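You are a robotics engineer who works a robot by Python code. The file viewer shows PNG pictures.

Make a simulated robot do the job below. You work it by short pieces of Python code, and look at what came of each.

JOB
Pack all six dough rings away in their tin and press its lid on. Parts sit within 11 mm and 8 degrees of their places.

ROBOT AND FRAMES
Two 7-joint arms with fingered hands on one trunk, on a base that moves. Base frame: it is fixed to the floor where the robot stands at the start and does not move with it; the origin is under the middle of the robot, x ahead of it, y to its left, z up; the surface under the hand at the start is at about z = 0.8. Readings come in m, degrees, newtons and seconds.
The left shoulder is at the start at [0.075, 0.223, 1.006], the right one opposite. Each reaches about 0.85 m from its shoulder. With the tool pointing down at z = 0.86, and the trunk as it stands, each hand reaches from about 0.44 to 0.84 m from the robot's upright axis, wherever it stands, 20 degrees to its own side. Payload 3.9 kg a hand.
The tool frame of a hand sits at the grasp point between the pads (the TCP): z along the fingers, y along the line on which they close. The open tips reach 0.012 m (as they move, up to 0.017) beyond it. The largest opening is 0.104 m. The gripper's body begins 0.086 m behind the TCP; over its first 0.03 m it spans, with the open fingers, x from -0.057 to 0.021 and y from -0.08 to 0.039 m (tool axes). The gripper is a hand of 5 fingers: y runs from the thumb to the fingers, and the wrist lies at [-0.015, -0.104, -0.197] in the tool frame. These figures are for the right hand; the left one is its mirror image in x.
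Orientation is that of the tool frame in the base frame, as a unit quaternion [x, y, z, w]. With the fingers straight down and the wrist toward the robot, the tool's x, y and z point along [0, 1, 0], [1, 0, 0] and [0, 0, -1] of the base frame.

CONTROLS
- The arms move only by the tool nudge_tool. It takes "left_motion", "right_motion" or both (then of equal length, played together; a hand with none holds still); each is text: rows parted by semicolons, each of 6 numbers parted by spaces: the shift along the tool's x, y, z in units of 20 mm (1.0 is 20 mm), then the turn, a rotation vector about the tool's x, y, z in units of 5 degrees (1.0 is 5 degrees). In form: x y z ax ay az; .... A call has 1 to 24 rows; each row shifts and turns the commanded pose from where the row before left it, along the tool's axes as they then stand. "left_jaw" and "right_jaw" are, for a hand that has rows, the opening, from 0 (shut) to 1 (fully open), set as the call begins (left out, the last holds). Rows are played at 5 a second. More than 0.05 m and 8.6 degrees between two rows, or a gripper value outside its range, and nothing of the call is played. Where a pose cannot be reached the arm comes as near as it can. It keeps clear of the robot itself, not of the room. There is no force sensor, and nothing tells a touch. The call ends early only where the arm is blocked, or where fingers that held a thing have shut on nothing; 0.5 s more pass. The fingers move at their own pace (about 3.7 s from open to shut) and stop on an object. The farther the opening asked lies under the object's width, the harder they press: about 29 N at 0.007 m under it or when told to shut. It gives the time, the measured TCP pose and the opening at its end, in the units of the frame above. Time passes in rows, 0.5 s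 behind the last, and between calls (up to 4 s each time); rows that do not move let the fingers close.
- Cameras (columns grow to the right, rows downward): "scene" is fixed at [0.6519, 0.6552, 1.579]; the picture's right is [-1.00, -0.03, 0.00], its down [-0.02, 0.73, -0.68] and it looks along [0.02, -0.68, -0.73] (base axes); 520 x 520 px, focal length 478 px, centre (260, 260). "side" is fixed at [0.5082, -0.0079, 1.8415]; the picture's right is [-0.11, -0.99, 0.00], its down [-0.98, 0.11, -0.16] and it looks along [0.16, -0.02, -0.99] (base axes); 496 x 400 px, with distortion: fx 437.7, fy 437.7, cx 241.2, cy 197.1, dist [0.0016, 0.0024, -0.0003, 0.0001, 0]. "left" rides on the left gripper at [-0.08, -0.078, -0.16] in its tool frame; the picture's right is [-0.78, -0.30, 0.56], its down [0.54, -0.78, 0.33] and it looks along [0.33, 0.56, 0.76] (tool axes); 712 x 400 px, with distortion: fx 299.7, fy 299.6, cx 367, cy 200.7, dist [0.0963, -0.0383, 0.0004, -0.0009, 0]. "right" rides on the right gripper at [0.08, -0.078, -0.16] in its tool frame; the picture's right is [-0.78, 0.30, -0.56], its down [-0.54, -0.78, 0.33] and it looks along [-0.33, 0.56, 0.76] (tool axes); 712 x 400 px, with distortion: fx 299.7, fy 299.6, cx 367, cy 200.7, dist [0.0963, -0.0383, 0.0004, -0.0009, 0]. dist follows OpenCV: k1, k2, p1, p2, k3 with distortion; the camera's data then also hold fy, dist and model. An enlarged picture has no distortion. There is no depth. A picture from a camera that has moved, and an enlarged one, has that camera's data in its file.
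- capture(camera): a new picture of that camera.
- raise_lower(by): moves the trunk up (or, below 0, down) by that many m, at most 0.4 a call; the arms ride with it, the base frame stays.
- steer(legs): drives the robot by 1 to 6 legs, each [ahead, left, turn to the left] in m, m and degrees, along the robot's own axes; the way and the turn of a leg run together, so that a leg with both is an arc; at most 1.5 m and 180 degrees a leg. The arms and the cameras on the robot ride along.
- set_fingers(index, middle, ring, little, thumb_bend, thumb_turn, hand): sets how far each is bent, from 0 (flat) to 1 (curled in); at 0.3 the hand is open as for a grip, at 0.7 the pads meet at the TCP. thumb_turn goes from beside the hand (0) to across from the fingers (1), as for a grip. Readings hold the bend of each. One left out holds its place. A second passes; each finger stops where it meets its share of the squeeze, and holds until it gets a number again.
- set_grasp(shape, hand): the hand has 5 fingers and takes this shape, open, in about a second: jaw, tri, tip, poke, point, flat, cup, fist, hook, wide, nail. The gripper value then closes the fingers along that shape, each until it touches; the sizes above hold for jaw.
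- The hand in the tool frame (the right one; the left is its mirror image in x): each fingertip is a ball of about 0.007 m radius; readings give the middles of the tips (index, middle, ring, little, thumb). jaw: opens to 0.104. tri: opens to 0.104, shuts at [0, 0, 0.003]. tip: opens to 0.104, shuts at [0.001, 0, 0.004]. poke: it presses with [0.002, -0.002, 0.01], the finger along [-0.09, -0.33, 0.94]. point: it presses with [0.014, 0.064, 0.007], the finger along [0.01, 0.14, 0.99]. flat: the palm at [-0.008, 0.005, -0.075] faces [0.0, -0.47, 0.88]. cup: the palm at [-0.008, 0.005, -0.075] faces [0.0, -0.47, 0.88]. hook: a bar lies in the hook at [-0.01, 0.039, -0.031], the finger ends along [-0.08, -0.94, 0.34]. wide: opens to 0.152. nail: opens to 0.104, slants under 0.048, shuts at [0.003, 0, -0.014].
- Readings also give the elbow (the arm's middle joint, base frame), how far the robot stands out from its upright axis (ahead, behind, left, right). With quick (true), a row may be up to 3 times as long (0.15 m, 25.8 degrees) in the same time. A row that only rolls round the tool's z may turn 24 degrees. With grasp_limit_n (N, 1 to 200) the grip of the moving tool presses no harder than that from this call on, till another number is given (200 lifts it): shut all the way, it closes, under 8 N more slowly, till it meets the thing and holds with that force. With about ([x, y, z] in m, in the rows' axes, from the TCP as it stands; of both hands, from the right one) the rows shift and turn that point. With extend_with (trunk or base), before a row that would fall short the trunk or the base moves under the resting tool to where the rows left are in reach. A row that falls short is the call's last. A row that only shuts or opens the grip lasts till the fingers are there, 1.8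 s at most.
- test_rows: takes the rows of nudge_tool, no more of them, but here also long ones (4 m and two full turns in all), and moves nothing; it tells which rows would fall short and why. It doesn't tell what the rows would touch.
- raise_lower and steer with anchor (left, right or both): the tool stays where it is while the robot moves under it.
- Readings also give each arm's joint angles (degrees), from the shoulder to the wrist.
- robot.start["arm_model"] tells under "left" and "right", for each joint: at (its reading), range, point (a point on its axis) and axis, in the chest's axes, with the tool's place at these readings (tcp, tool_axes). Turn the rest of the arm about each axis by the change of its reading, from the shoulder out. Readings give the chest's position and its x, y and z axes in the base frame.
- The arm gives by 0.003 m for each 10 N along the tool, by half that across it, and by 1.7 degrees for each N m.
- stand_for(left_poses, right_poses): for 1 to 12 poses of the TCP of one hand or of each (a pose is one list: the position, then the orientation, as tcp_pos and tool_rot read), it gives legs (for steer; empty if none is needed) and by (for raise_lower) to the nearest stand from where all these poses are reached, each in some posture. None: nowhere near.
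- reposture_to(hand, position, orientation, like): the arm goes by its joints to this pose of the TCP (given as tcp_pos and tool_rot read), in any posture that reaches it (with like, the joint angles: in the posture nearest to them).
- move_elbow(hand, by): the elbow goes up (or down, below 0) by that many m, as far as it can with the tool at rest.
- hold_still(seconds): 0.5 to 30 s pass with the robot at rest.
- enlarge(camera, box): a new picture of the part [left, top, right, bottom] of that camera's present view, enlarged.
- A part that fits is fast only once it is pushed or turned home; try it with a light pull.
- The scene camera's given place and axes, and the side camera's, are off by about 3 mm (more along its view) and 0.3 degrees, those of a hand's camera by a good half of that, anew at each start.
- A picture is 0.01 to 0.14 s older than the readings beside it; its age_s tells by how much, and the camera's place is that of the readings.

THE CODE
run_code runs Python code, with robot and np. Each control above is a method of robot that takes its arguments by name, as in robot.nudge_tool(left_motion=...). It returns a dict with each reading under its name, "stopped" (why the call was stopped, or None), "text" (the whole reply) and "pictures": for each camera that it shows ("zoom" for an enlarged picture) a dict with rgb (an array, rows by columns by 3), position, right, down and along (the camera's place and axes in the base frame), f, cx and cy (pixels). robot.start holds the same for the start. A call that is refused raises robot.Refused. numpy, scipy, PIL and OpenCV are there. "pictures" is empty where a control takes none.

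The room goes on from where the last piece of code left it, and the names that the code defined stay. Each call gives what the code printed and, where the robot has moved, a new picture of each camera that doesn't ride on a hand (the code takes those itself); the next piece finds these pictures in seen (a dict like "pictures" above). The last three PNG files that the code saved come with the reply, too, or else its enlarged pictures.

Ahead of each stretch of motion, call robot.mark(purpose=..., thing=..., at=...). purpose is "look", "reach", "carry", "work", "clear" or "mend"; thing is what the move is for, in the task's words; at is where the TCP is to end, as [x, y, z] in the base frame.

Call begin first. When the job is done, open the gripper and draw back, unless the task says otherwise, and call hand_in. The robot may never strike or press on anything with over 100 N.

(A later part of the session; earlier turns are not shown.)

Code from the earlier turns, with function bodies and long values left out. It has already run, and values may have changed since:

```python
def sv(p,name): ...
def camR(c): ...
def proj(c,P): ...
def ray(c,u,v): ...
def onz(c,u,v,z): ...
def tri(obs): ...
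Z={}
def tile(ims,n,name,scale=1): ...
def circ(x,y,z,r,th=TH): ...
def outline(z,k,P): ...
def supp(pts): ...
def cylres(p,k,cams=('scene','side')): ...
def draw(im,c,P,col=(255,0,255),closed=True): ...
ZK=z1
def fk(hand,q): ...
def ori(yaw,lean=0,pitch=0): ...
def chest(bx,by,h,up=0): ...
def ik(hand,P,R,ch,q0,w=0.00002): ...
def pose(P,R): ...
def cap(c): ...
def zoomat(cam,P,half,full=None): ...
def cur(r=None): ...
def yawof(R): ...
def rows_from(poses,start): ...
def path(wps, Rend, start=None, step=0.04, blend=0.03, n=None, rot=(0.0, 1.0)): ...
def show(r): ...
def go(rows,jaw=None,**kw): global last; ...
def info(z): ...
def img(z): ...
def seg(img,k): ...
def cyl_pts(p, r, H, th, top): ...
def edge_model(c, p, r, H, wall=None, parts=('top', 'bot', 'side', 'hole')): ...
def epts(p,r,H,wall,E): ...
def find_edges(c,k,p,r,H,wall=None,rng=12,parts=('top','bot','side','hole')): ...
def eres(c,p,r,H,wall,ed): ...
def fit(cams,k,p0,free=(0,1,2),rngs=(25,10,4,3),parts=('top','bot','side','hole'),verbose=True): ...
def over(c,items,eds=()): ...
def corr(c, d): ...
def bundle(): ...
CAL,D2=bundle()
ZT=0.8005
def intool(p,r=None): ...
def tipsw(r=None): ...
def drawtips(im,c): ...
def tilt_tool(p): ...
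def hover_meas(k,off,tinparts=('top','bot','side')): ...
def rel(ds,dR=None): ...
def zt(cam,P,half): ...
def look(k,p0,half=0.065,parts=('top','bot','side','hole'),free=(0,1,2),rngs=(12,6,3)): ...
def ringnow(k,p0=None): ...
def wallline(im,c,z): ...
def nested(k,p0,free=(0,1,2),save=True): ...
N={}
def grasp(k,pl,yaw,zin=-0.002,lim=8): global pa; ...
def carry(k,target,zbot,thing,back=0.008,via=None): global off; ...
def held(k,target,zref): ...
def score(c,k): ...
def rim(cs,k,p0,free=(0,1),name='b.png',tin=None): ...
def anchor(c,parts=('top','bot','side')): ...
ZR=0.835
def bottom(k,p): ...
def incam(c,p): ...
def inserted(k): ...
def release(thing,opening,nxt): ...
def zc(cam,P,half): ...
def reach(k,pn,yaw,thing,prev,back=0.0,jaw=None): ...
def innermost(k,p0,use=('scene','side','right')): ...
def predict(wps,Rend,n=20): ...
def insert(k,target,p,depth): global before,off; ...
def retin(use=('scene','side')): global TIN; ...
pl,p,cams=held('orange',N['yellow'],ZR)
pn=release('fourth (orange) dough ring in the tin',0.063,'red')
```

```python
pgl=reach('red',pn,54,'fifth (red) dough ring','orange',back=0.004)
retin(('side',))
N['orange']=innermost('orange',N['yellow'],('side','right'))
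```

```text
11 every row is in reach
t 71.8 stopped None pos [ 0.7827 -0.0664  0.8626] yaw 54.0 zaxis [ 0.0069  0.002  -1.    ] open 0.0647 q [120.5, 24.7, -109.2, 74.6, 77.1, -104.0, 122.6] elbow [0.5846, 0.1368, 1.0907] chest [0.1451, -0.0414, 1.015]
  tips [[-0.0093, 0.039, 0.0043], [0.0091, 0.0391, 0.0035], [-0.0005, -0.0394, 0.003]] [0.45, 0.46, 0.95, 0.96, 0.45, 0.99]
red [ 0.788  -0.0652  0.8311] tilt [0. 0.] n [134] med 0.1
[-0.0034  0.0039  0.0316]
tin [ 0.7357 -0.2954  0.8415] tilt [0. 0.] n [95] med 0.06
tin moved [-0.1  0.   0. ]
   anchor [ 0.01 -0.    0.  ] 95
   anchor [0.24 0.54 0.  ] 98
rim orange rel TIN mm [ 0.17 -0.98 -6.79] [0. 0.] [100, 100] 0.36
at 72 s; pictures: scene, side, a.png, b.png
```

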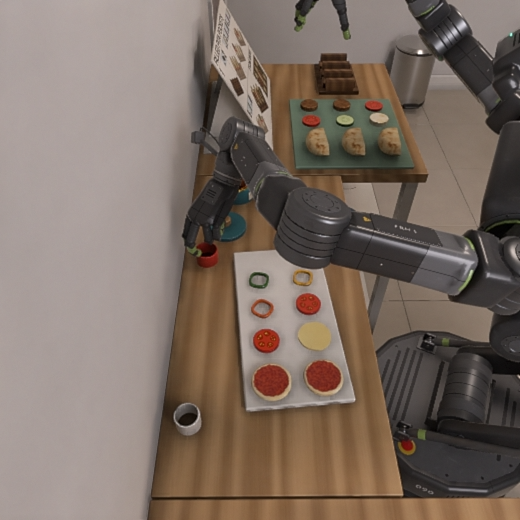

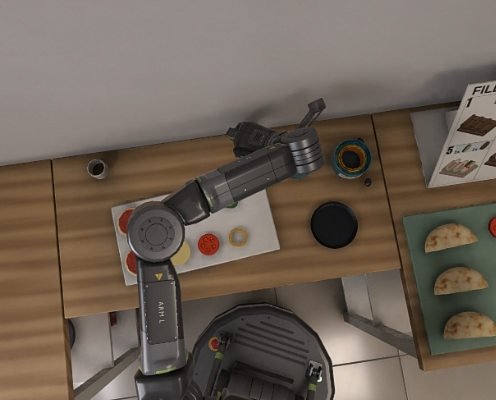

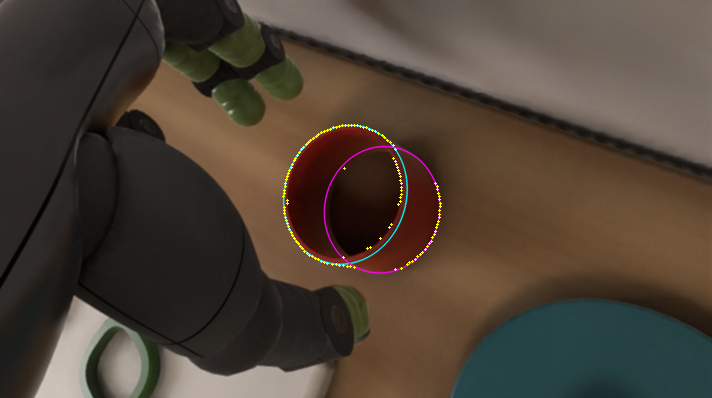

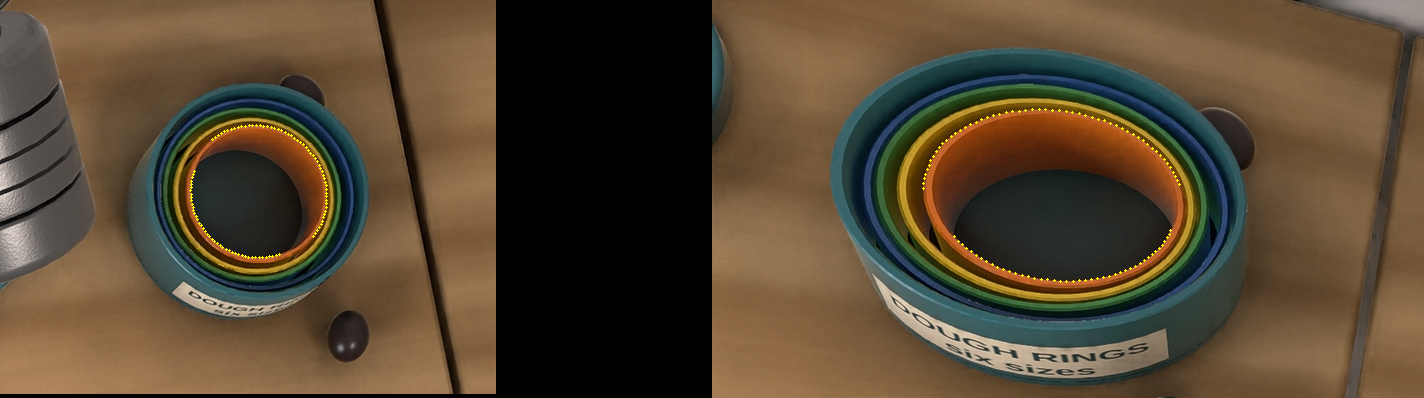

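```python
grasp('red',pgl,54,zin=-0.0012)
```

```text
t 73.4 stopped None pos [ 0.7874 -0.065   0.8299] yaw 54.0 zaxis [-0.0038 -0.0051 -1.    ] open 0.0647 q [117.0, 24.9, -109.4, 74.0, 75.5, -101.5, 123.4] elbow [0.5906, 0.1327, 1.0703] chest [0.1452, -0.0413, 1.015]
  tips [[-0.0093, 0.039, 0.0043], [0.0091, 0.0391, 0.0035], [-0.0005, -0.0394, 0.003]] [0.45, 0.46, 0.95, 0.96, 0.45, 0.99]
red [ 0.7885 -0.0643  0.8307] tilt [0. 0.] n [98] med 0.06
before closing [-0.0005  0.0012 -0.0008]
t 75.3 stopped None pos [ 0.7875 -0.0649  0.83  ] yaw 54.0 zaxis [-0.0038 -0.0051 -1.    ] open 0.0415 q [117.0, 24.9, -109.4, 73.9, 75.5, -101.5, 123.4] elbow [0.5906, 0.1327, 1.0703] chest [0.1452, -0.0413, 1.015]
  tips [[-0.0084, 0.0257, 0.0033], [0.0089, 0.0262, 0.0041], [0.0001, -0.0315, 0.0029]] [0.55, 0.55, 0.99, 1.0, 0.53, 1.0]
red [ 0.787  -0.0673  0.8312] tilt [-0.3 -0.9] n [84] med 0.21
held [-0.001  -0.0022 -0.0012]
at 75 s; pictures: scene, side, a.png
```

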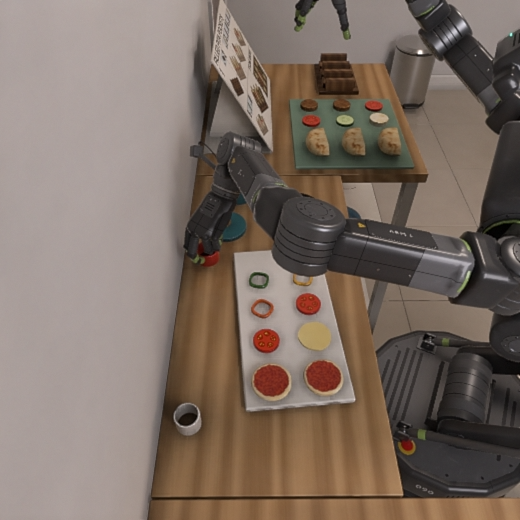

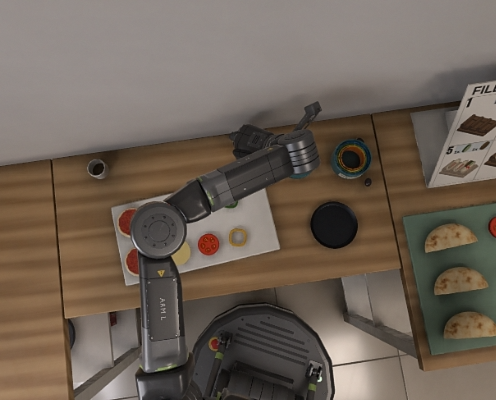

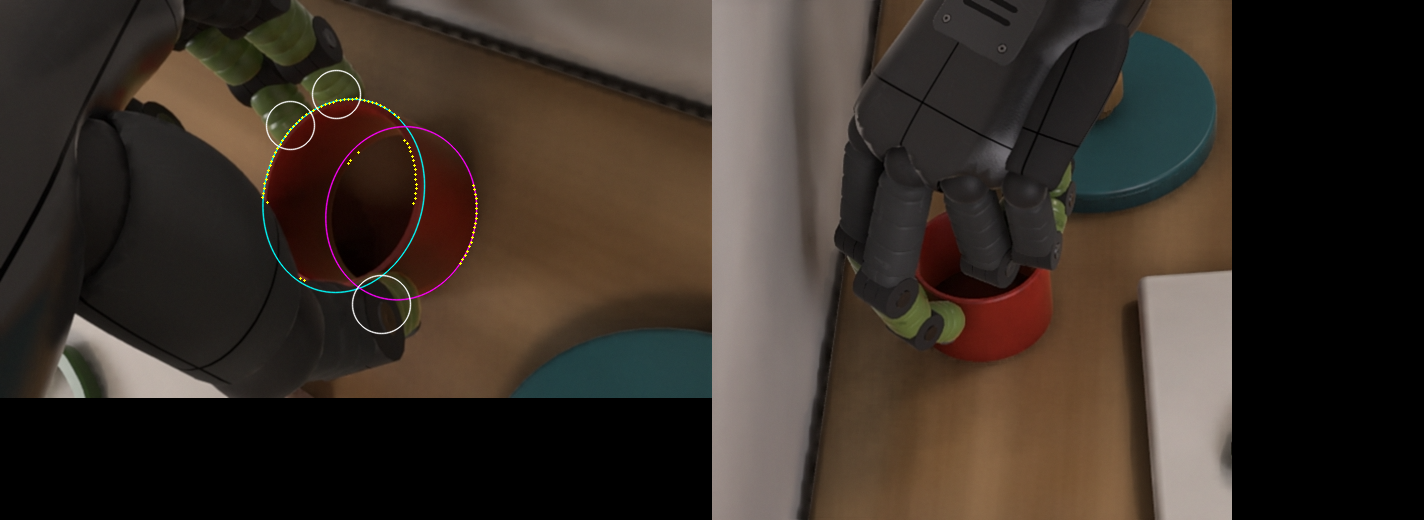

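```python
carry('red',N['orange'],ZR+0.010,'fifth (red) dough ring into the orange one in the tin',back=0.015)
pl,p,cams=held('red',N['orange'],ZR)
```

```text
12 every row is in reach
t 78.8 stopped None pos [ 0.7394 -0.2958  0.8741] yaw 5.1 zaxis [-1.0e-04  2.8e-03 -1.0e+00] open 0.0411 q [118.1, 1.1, -103.8, 58.3, 72.5, -83.8, 87.3] elbow [0.5565, 0.0033, 1.0841] chest [0.1456, -0.0415, 1.0135]
  tips [[-0.0084, 0.0257, 0.0033], [0.0089, 0.0262, 0.0041], [0.0001, -0.0315, 0.0029]] [0.55, 0.56, 1.0, 1.0, 0.54, 1.0]
red [ 0.7371 -0.2972  0.8758] tilt [-1.1  0.1] n [165] med 0.48
  in tool [-0.0012 -0.0024 -0.0017]
red [ 0.7371 -0.2976  0.8749] tilt [-1.1  0.1] n [117, 42, 73] med 0.42
red [ 0.7372 -0.2976  0.8749] tilt [-0.9  0.5] n [115, 41, 76] med 0.42
tin [ 0.7356 -0.2956  0.8415] tilt [0. 0.] n [53] med 0.05
  bottom - target mm [ 1.2 -1.4  9.8]
  bottom - target mm [ 1.1 -1.7  9. ]
  bottom - target mm [ 1.  -1.6  9. ]
at 79 s; pictures: scene, side, a.png
```

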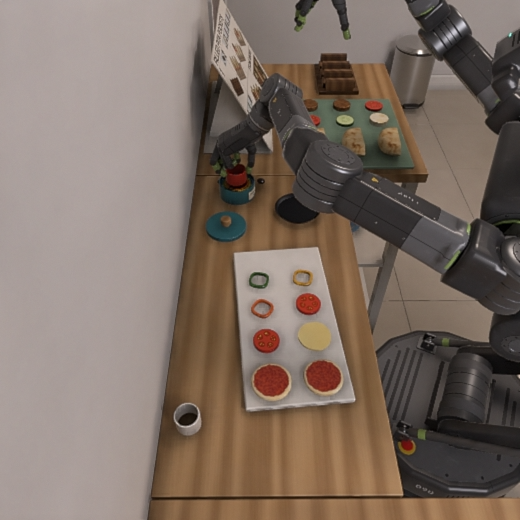

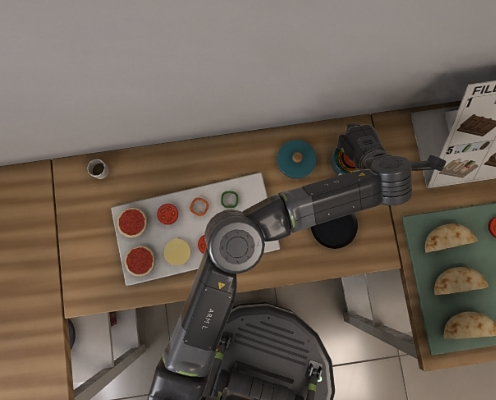

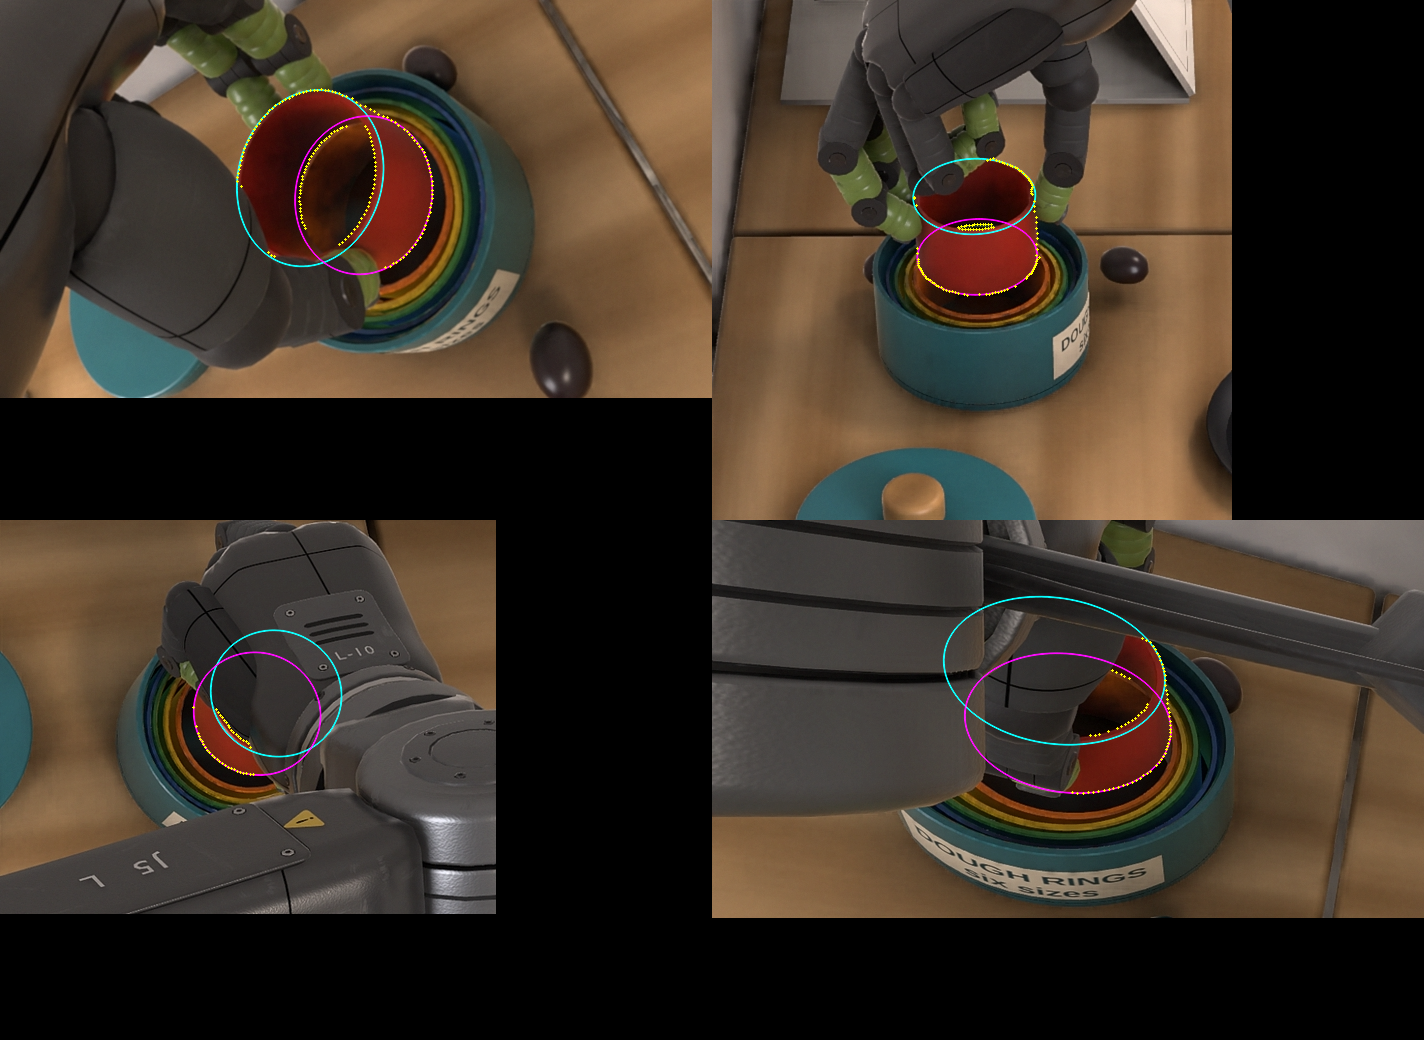

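```python
q=insert('red',N['orange'],p,18.5)
```

```text
d [-1.1  1.7] h 6.5
t 80.3 stopped None pos [ 0.7378 -0.2936  0.8548] yaw 5.1 zaxis [-0.0016  0.0042 -1.    ] open 0.0404 q [116.5, 1.7, -104.3, 59.9, 71.2, -83.0, 89.1] elbow [0.5572, 0.0069, 1.0748] chest [0.1456, -0.0415, 1.0135]
  tips [[-0.0084, 0.0257, 0.0033], [0.0089, 0.0262, 0.0041], [-0.0011, -0.0321, 0.0032]] [0.55, 0.56, 1.0, 1.0, 0.53, 1.0]
red [ 0.7397 -0.2919  0.8493] tilt [-1.1  0.1] n [113] med 1.58
  slip in hand mm [0.6 0.4 8.8]
red [ 0.7399 -0.2928  0.8517] tilt [-1.1  0.1] n [3, 13, 8] med 1.24
tin [ 0.7356 -0.2956  0.8415] tilt [0. 0.] n [53] med 0.1
at 80 s; pictures: scene, side, a.png
```

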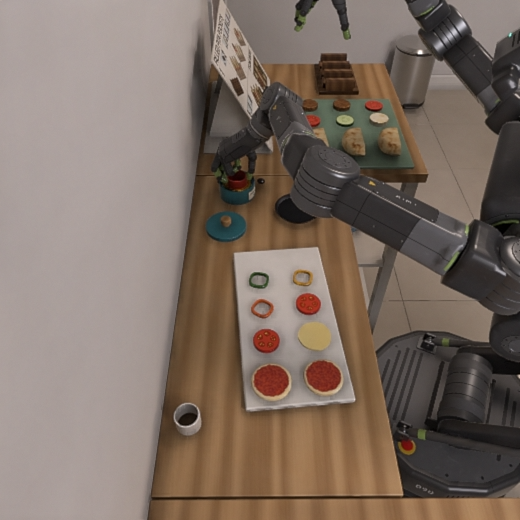

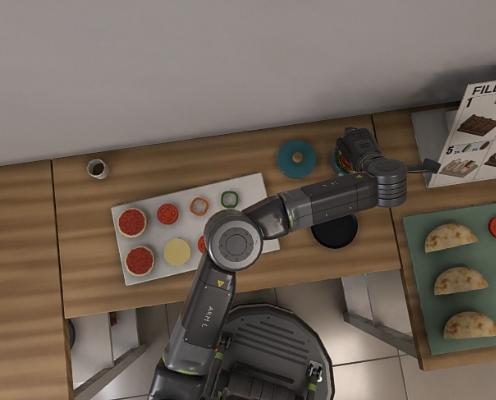

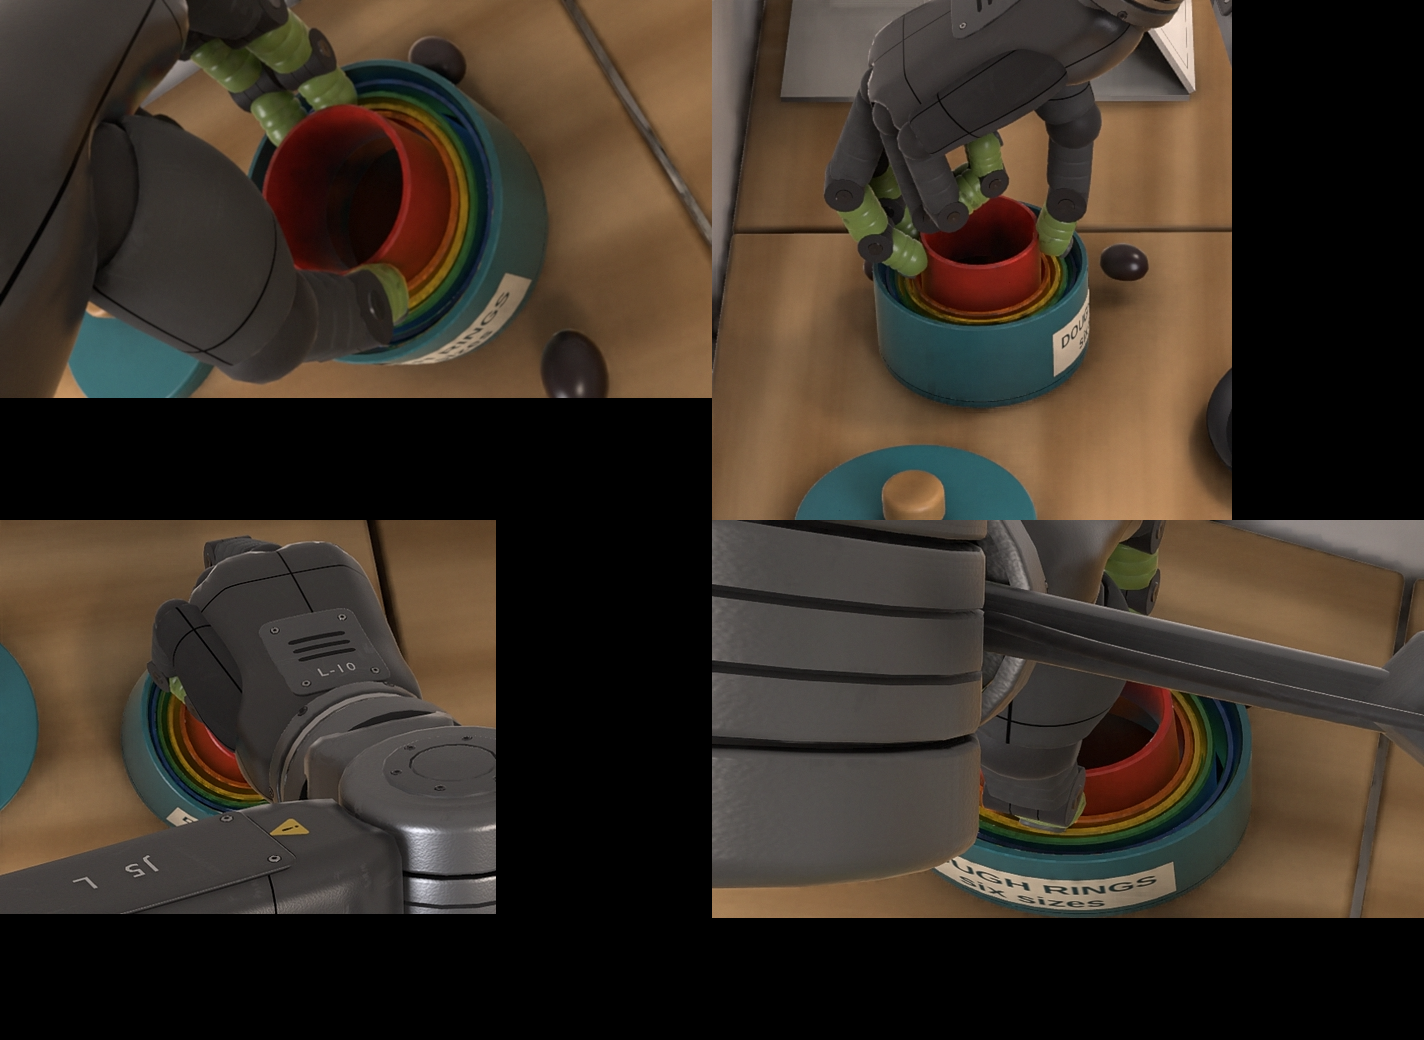

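```python
pn=release('fifth (red) dough ring in the tin',0.054,'white')
```

```text
t 81.8 stopped None pos [ 0.7379 -0.2936  0.8552] yaw 5.1 zaxis [-1.0e-04  2.8e-03 -1.0e+00] open 0.0546 q [116.5, 1.7, -104.3, 59.9, 71.2, -83.0, 89.0] elbow [0.56, 0.0085, 1.0768] chest [0.1456, -0.0415, 1.0135]
  tips [[-0.0092, 0.0342, 0.0046], [0.0096, 0.0343, 0.004], [0.0012, -0.0351, 0.003]] [0.49, 0.49, 0.96, 0.97, 0.48, 1.0]
white [0.7818 0.3091 0.8315] tilt [0. 0.] n [194, 200] med 0.11
at 82 s; pictures: scene, side, a.png
```

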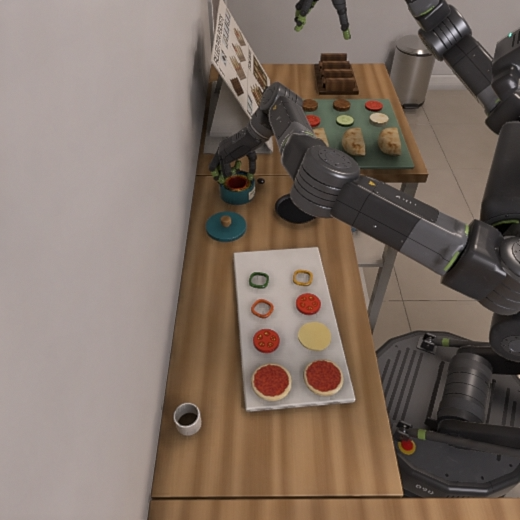

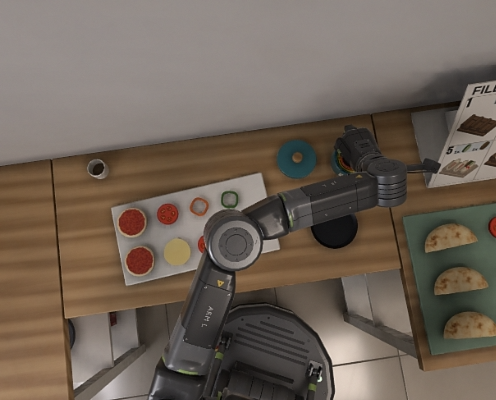

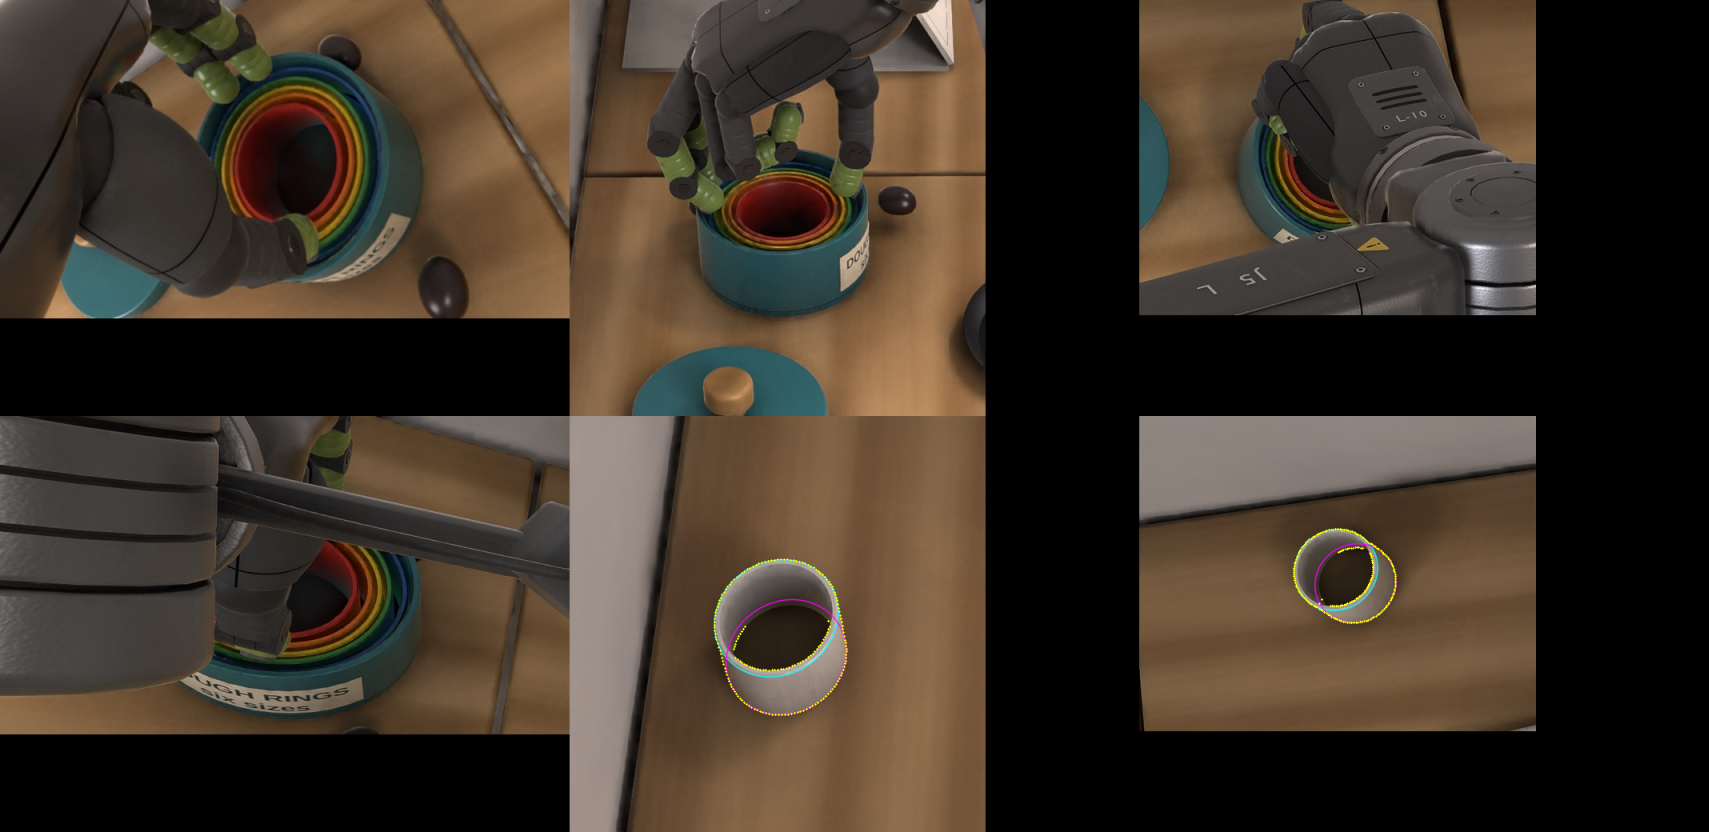

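```python
pgl=reach('white',pn,57,'smallest (white) dough ring','red',back=0.004)
retin()
N['red']=innermost('red',N['orange'])
```

```text
23 every row is in reach
t 87.4 stopped None pos [0.7773 0.3091 0.8628] yaw 57.0 zaxis [ 1.9e-03 -6.0e-04 -1.0e+00] open 0.0546 q [132.8, 80.1, -114.1, 97.4, 58.4, -98.0, 93.6] elbow [0.4653, 0.4107, 1.0351] chest [0.1447, -0.0385, 1.0143]
  tips [[-0.0092, 0.0342, 0.0046], [0.0096, 0.0343, 0.004], [0.0012, -0.0351, 0.003]] [0.49, 0.49, 0.95, 0.96, 0.48, 1.0]
white [0.7811 0.3093 0.8324] tilt [0. 0.] n [181] med 0.1
[-0.003   0.0022  0.0304]
tin [ 0.7357 -0.2955  0.8415] tilt [0. 0.] n [117, 98] med 0.06
tin moved [-0. -0.  0.]
   anchor [0.03 0.05 0.  ] 118
   anchor [-0.01 -0.03  0.  ] 96
   anchor [0.62 1.56 0.  ] 97
rim red rel TIN mm [-0.41  0.66 -6.06] [0. 0.] [100, 100, 100] 0.33
at 87 s; pictures: scene, side, a.png, b.png
```

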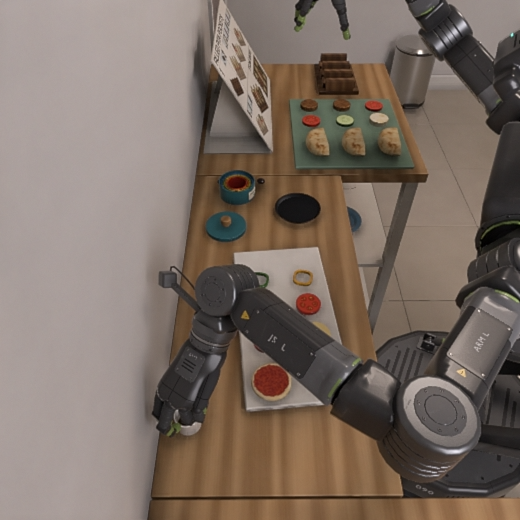

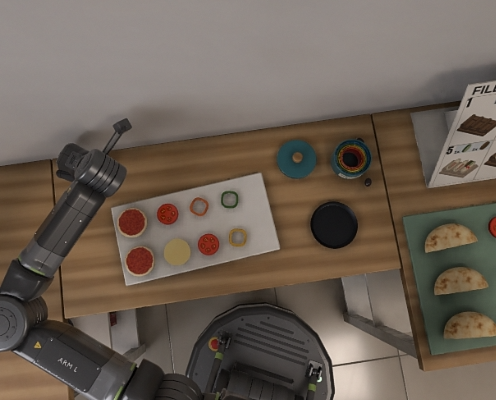

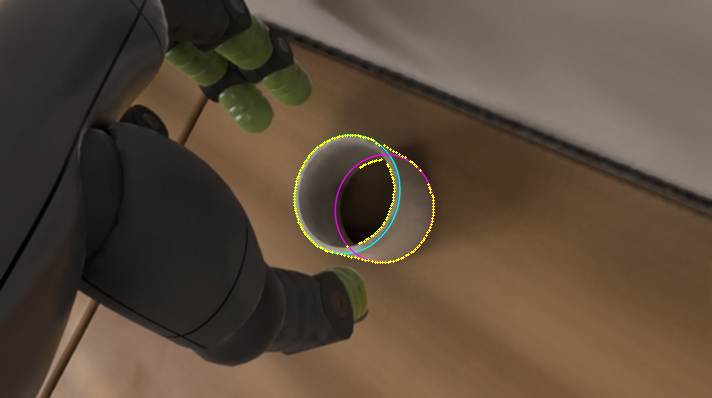

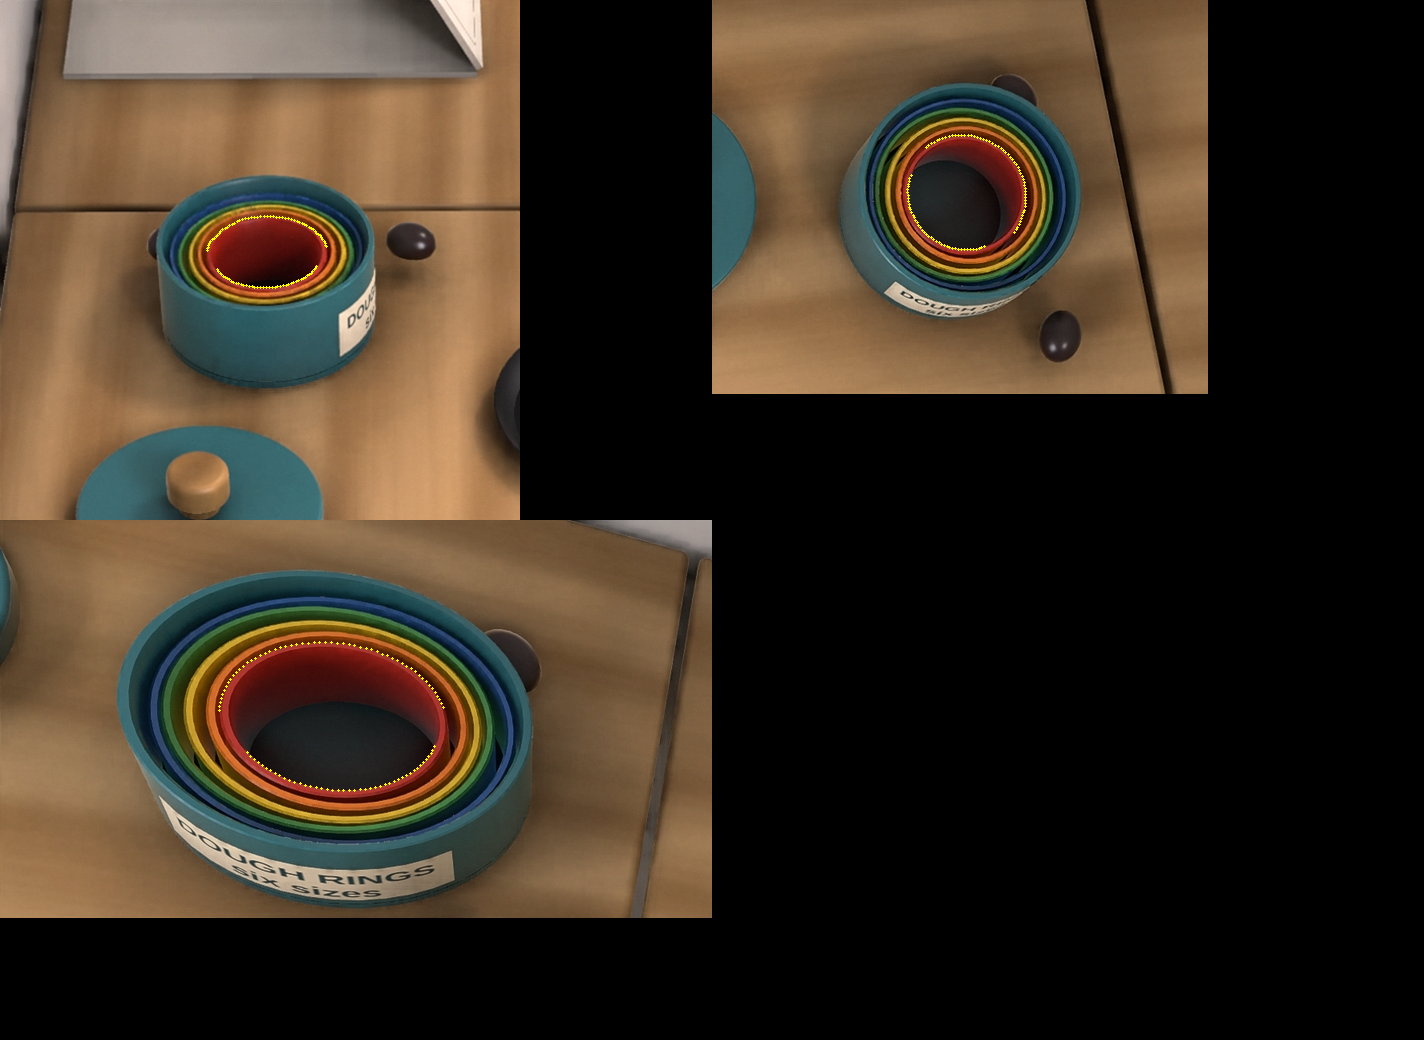

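```python
grasp('white',pgl,57,zin=-0.0015)
```

```text
t 88.4 stopped None pos [0.7804 0.3076 0.8299] yaw 57.0 zaxis [ 1.9e-03 -6.0e-04 -1.0e+00] open 0.0546 q [128.7, 80.1, -115.1, 97.5, 57.4, -94.1, 96.5] elbow [0.4654, 0.4133, 1.0316] chest [0.1447, -0.0385, 1.0143]
  tips [[-0.0092, 0.0342, 0.0046], [0.0096, 0.0343, 0.004], [0.0012, -0.0351, 0.003]] [0.49, 0.49, 0.95, 0.96, 0.48, 1.0]
white [0.7817 0.3088 0.8316] tilt [0. 0.] n [124] med 0.23
before closing [-0.0004  0.0017 -0.0017]
t 89.9 stopped None pos [0.7804 0.3076 0.83  ] yaw 57.0 zaxis [ 1.9e-03 -6.0e-04 -1.0e+00] open 0.0341 q [128.7, 80.1, -115.1, 97.5, 57.5, -94.1, 96.5] elbow [0.4654, 0.4133, 1.0316] chest [0.1447, -0.0385, 1.0143]
  tips [[-0.0089, 0.0237, 0.0046], [0.0092, 0.024, 0.0045], [0.0003, -0.0268, 0.0025]] [0.57, 0.57, 0.98, 0.99, 0.56, 1.0]
white [0.7807 0.3067 0.832 ] tilt [0.  0.8] n [134] med 0.33
held [-0.0008 -0.0006 -0.002 ]
at 90 s; pictures: scene, side, a.png
```

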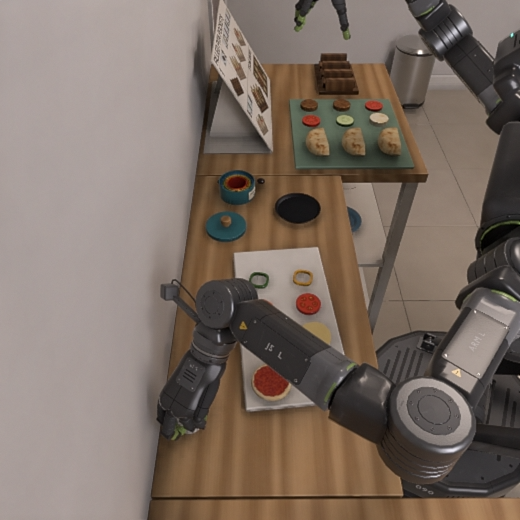

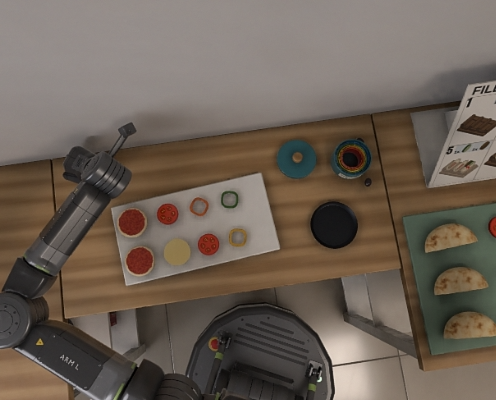

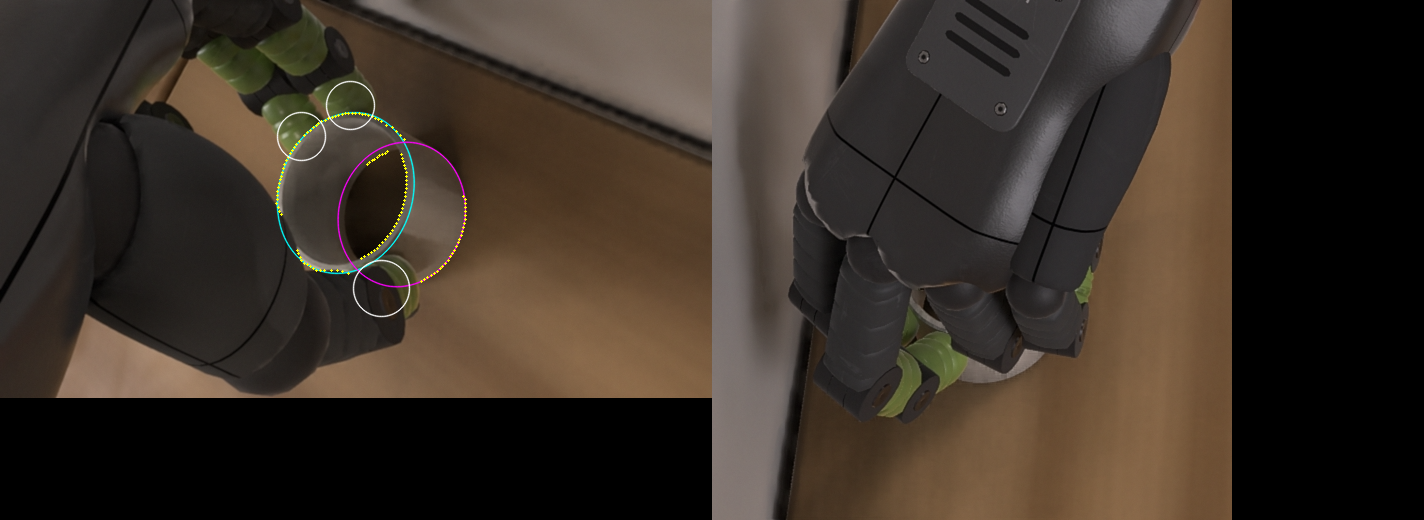

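```python
carry('white',N['red'],ZR+0.010,'smallest (white) dough ring into the red one in the tin',back=0.012)
pl,p,cams=held('white',N['red'],ZR)
```

```text
24 every row is in reach
t 95.8 stopped None pos [ 0.7368 -0.2934  0.8748] yaw 5.3 zaxis [-0.0042 -0.0016 -1.    ] open 0.0345 q [118.4, 1.7, -104.2, 59.4, 73.2, -83.7, 88.2] elbow [0.5549, 0.0086, 1.0869] chest [0.1457, -0.0413, 1.0142]
  tips [[-0.0102, 0.0227, 0.0048], [0.0086, 0.0231, 0.004], [0.0003, -0.0268, 0.0025]] [0.58, 0.58, 1.0, 1.0, 0.55, 1.0]
white [ 0.7358 -0.2949  0.8775] tilt [-0.6  0.9] n [144] med 0.06
  in tool [-0.0014 -0.0012 -0.0027]
white [ 0.7369 -0.2949  0.8761] tilt [-0.6  0.9] n [99, 46, 75] med 0.15
white [ 0.737 -0.295  0.876] tilt [-0.4  1.1] n [101, 46, 76] med 0.16
tin [ 0.7356 -0.2956  0.8415] tilt [0. 0.] n [53] med 0.04
  bottom - target mm [-0.  -0.4 11.6]
  bottom - target mm [ 1.1 -0.4 10.1]
  bottom - target mm [ 1.1 -0.4 10.1]
at 96 s; pictures: scene, side, a.png
```

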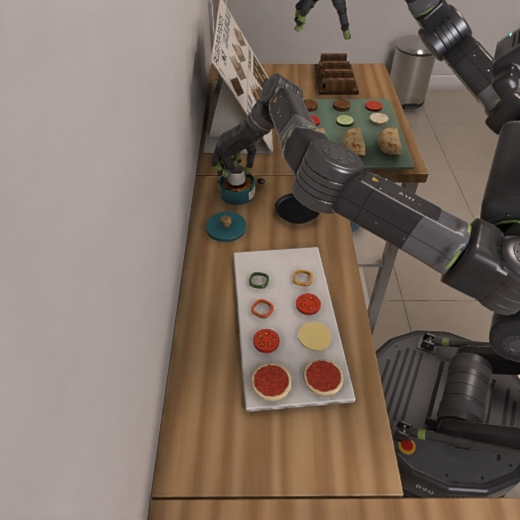

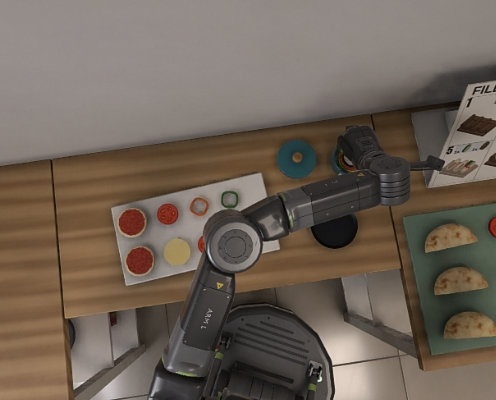

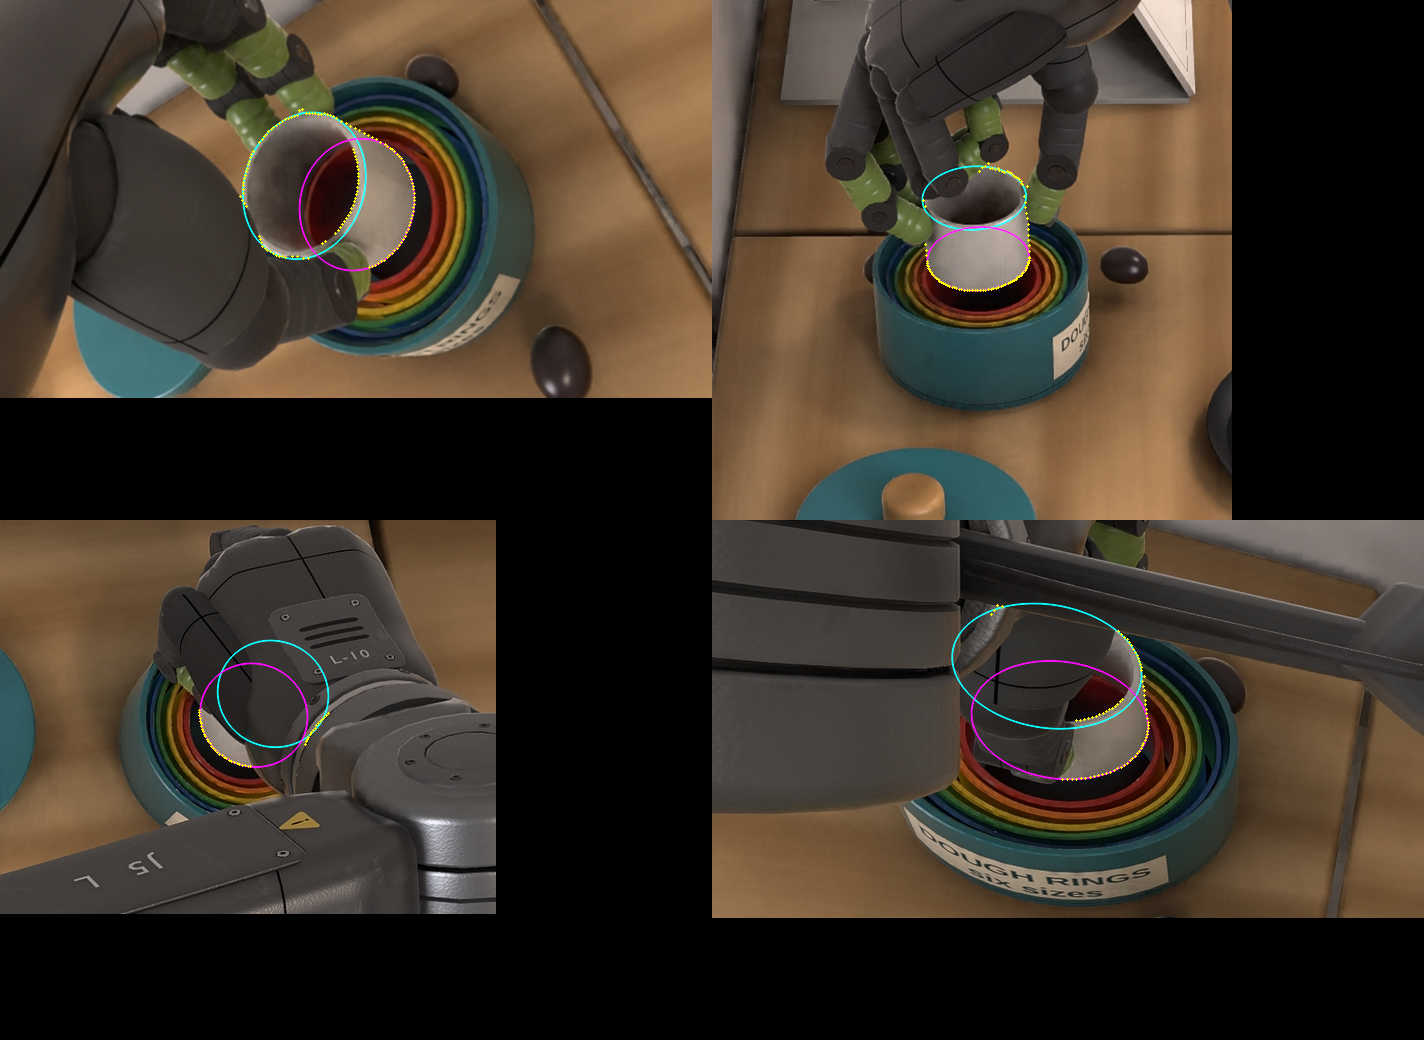

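```python
q=insert('white',N['red'],p,20)
```

```text
d [-1.1  0.4] h 7.6
t 97.2 stopped None pos [ 0.7351 -0.2922  0.8543] yaw 4.8 zaxis [-5.7e-03 -2.0e-04 -1.0e+00] open 0.0345 q [116.7, 2.2, -104.7, 61.0, 71.8, -82.6, 89.5] elbow [0.5611, 0.0097, 1.0757] chest [0.1458, -0.0414, 1.0142]
  tips [[-0.0102, 0.0227, 0.0048], [0.0086, 0.0231, 0.004], [0.0003, -0.0268, 0.0025]] [0.58, 0.58, 1.0, 1.0, 0.55, 1.0]
white [ 0.734  -0.2937  0.857 ] tilt [-0.6  0.9] n [93] med 0.13
  slip in hand mm [ 0.  0. -0.]
white [ 0.7353 -0.2944  0.8567] tilt [-0.6  0.9] n [23, 10, 22] med 0.12
tin [ 0.7356 -0.2956  0.8415] tilt [0. 0.] n [53] med 0.04
at 97 s; pictures: scene, side, a.png
```

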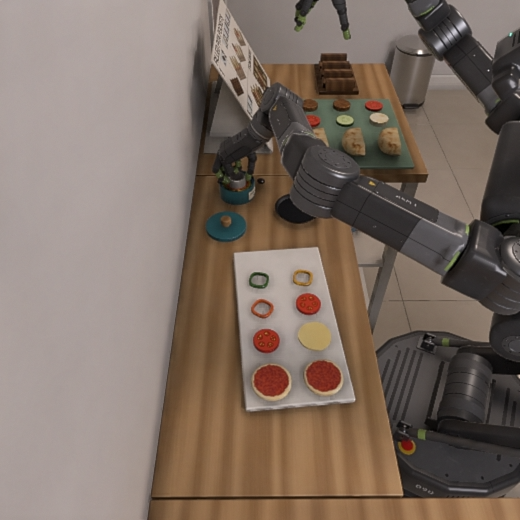

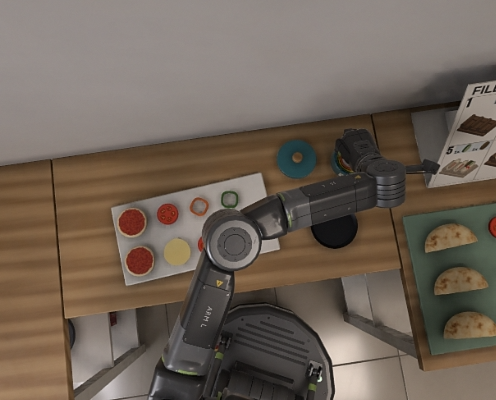

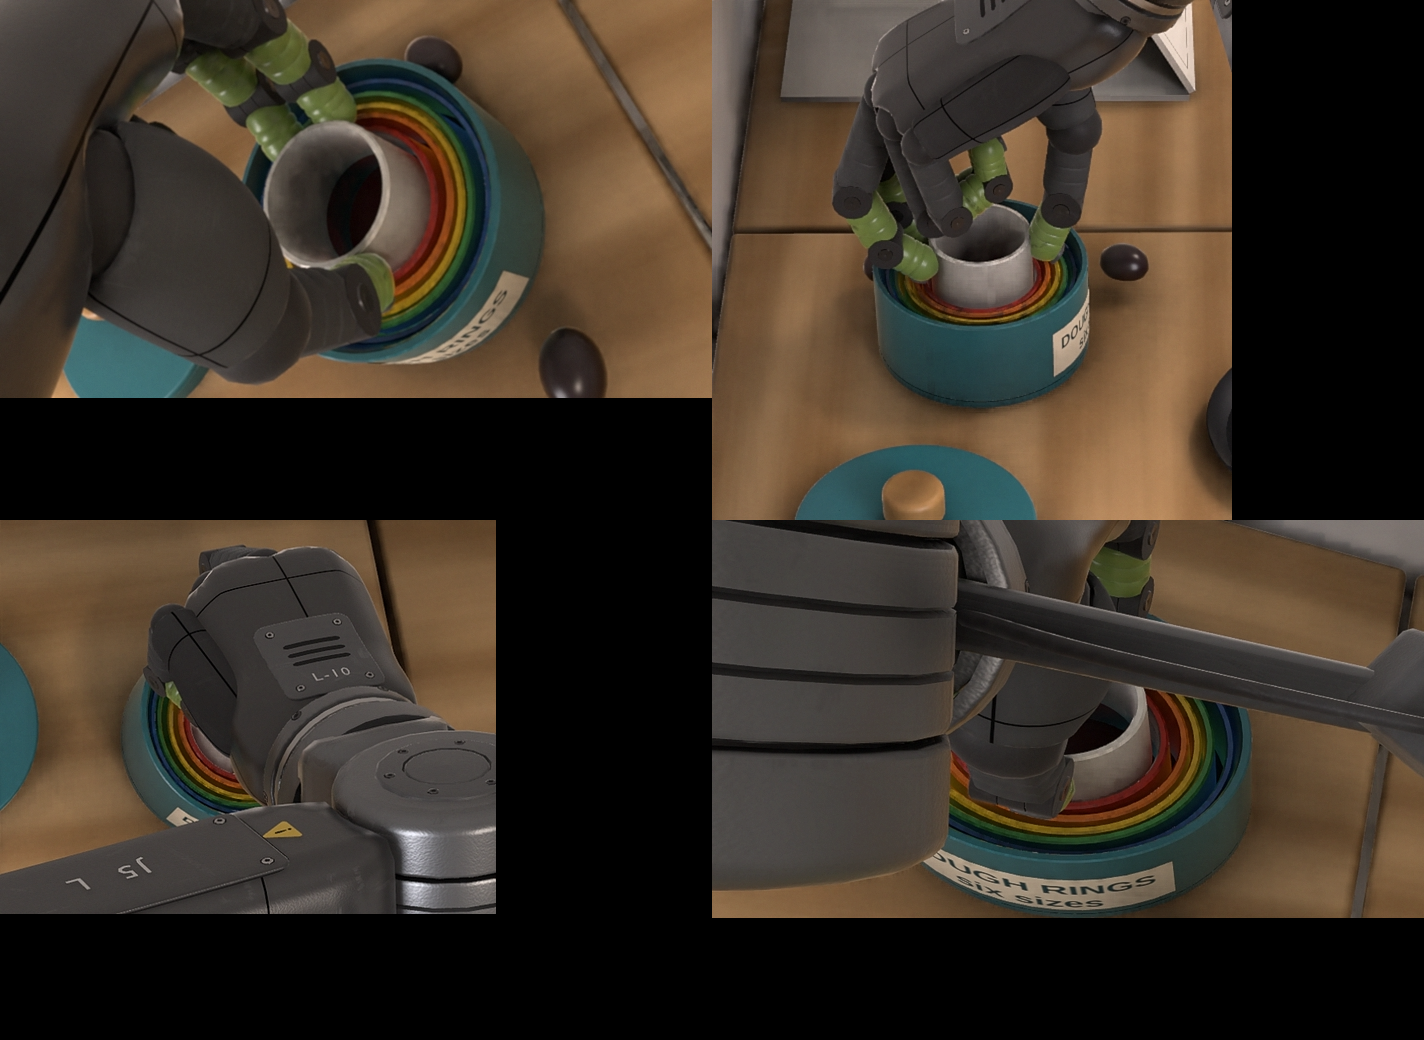

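```python
pn=release('smallest (white) dough ring in the tin',0.047,'lid')
k1=corr(ZK,CAL['scene']);k2=corr(Z['lid','left0'],CAL['left']+CAL['left0']);k3=corr(Z['lid','side'],CAL['side'])
ims=[]
for c in(k1,k2,k3):
    im=img(c)
    for z,rr,col in[(0.0096,0.008,(255,0,0)),(0.0195,0.012,(0,255,0)),(0.0305,0.012,(255,255,0))]:draw(im,c,circ(pn[0],pn[1],ZT+z,rr),col)
    ims.append(im)
tile(ims,2,'b.png')
```

```text
t 98.7 stopped None pos [ 0.7352 -0.2923  0.8548] yaw 4.8 zaxis [-5.7e-03 -2.0e-04 -1.0e+00] open 0.0464 q [116.8, 2.2, -104.7, 60.9, 71.8, -82.6, 89.5] elbow [0.5611, 0.0097, 1.0757] chest [0.1457, -0.0414, 1.0142]
  tips [[-0.0096, 0.0299, 0.0035], [0.0073, 0.03, 0.0045], [0.0005, -0.0306, 0.0028]] [0.52, 0.52, 0.96, 0.97, 0.52, 1.0]
lid [ 0.7549 -0.1693  0.8101] tilt [0. 0.] n [122, 128] med 0.11
at 99 s; pictures: scene, side, a.png, b.png
```

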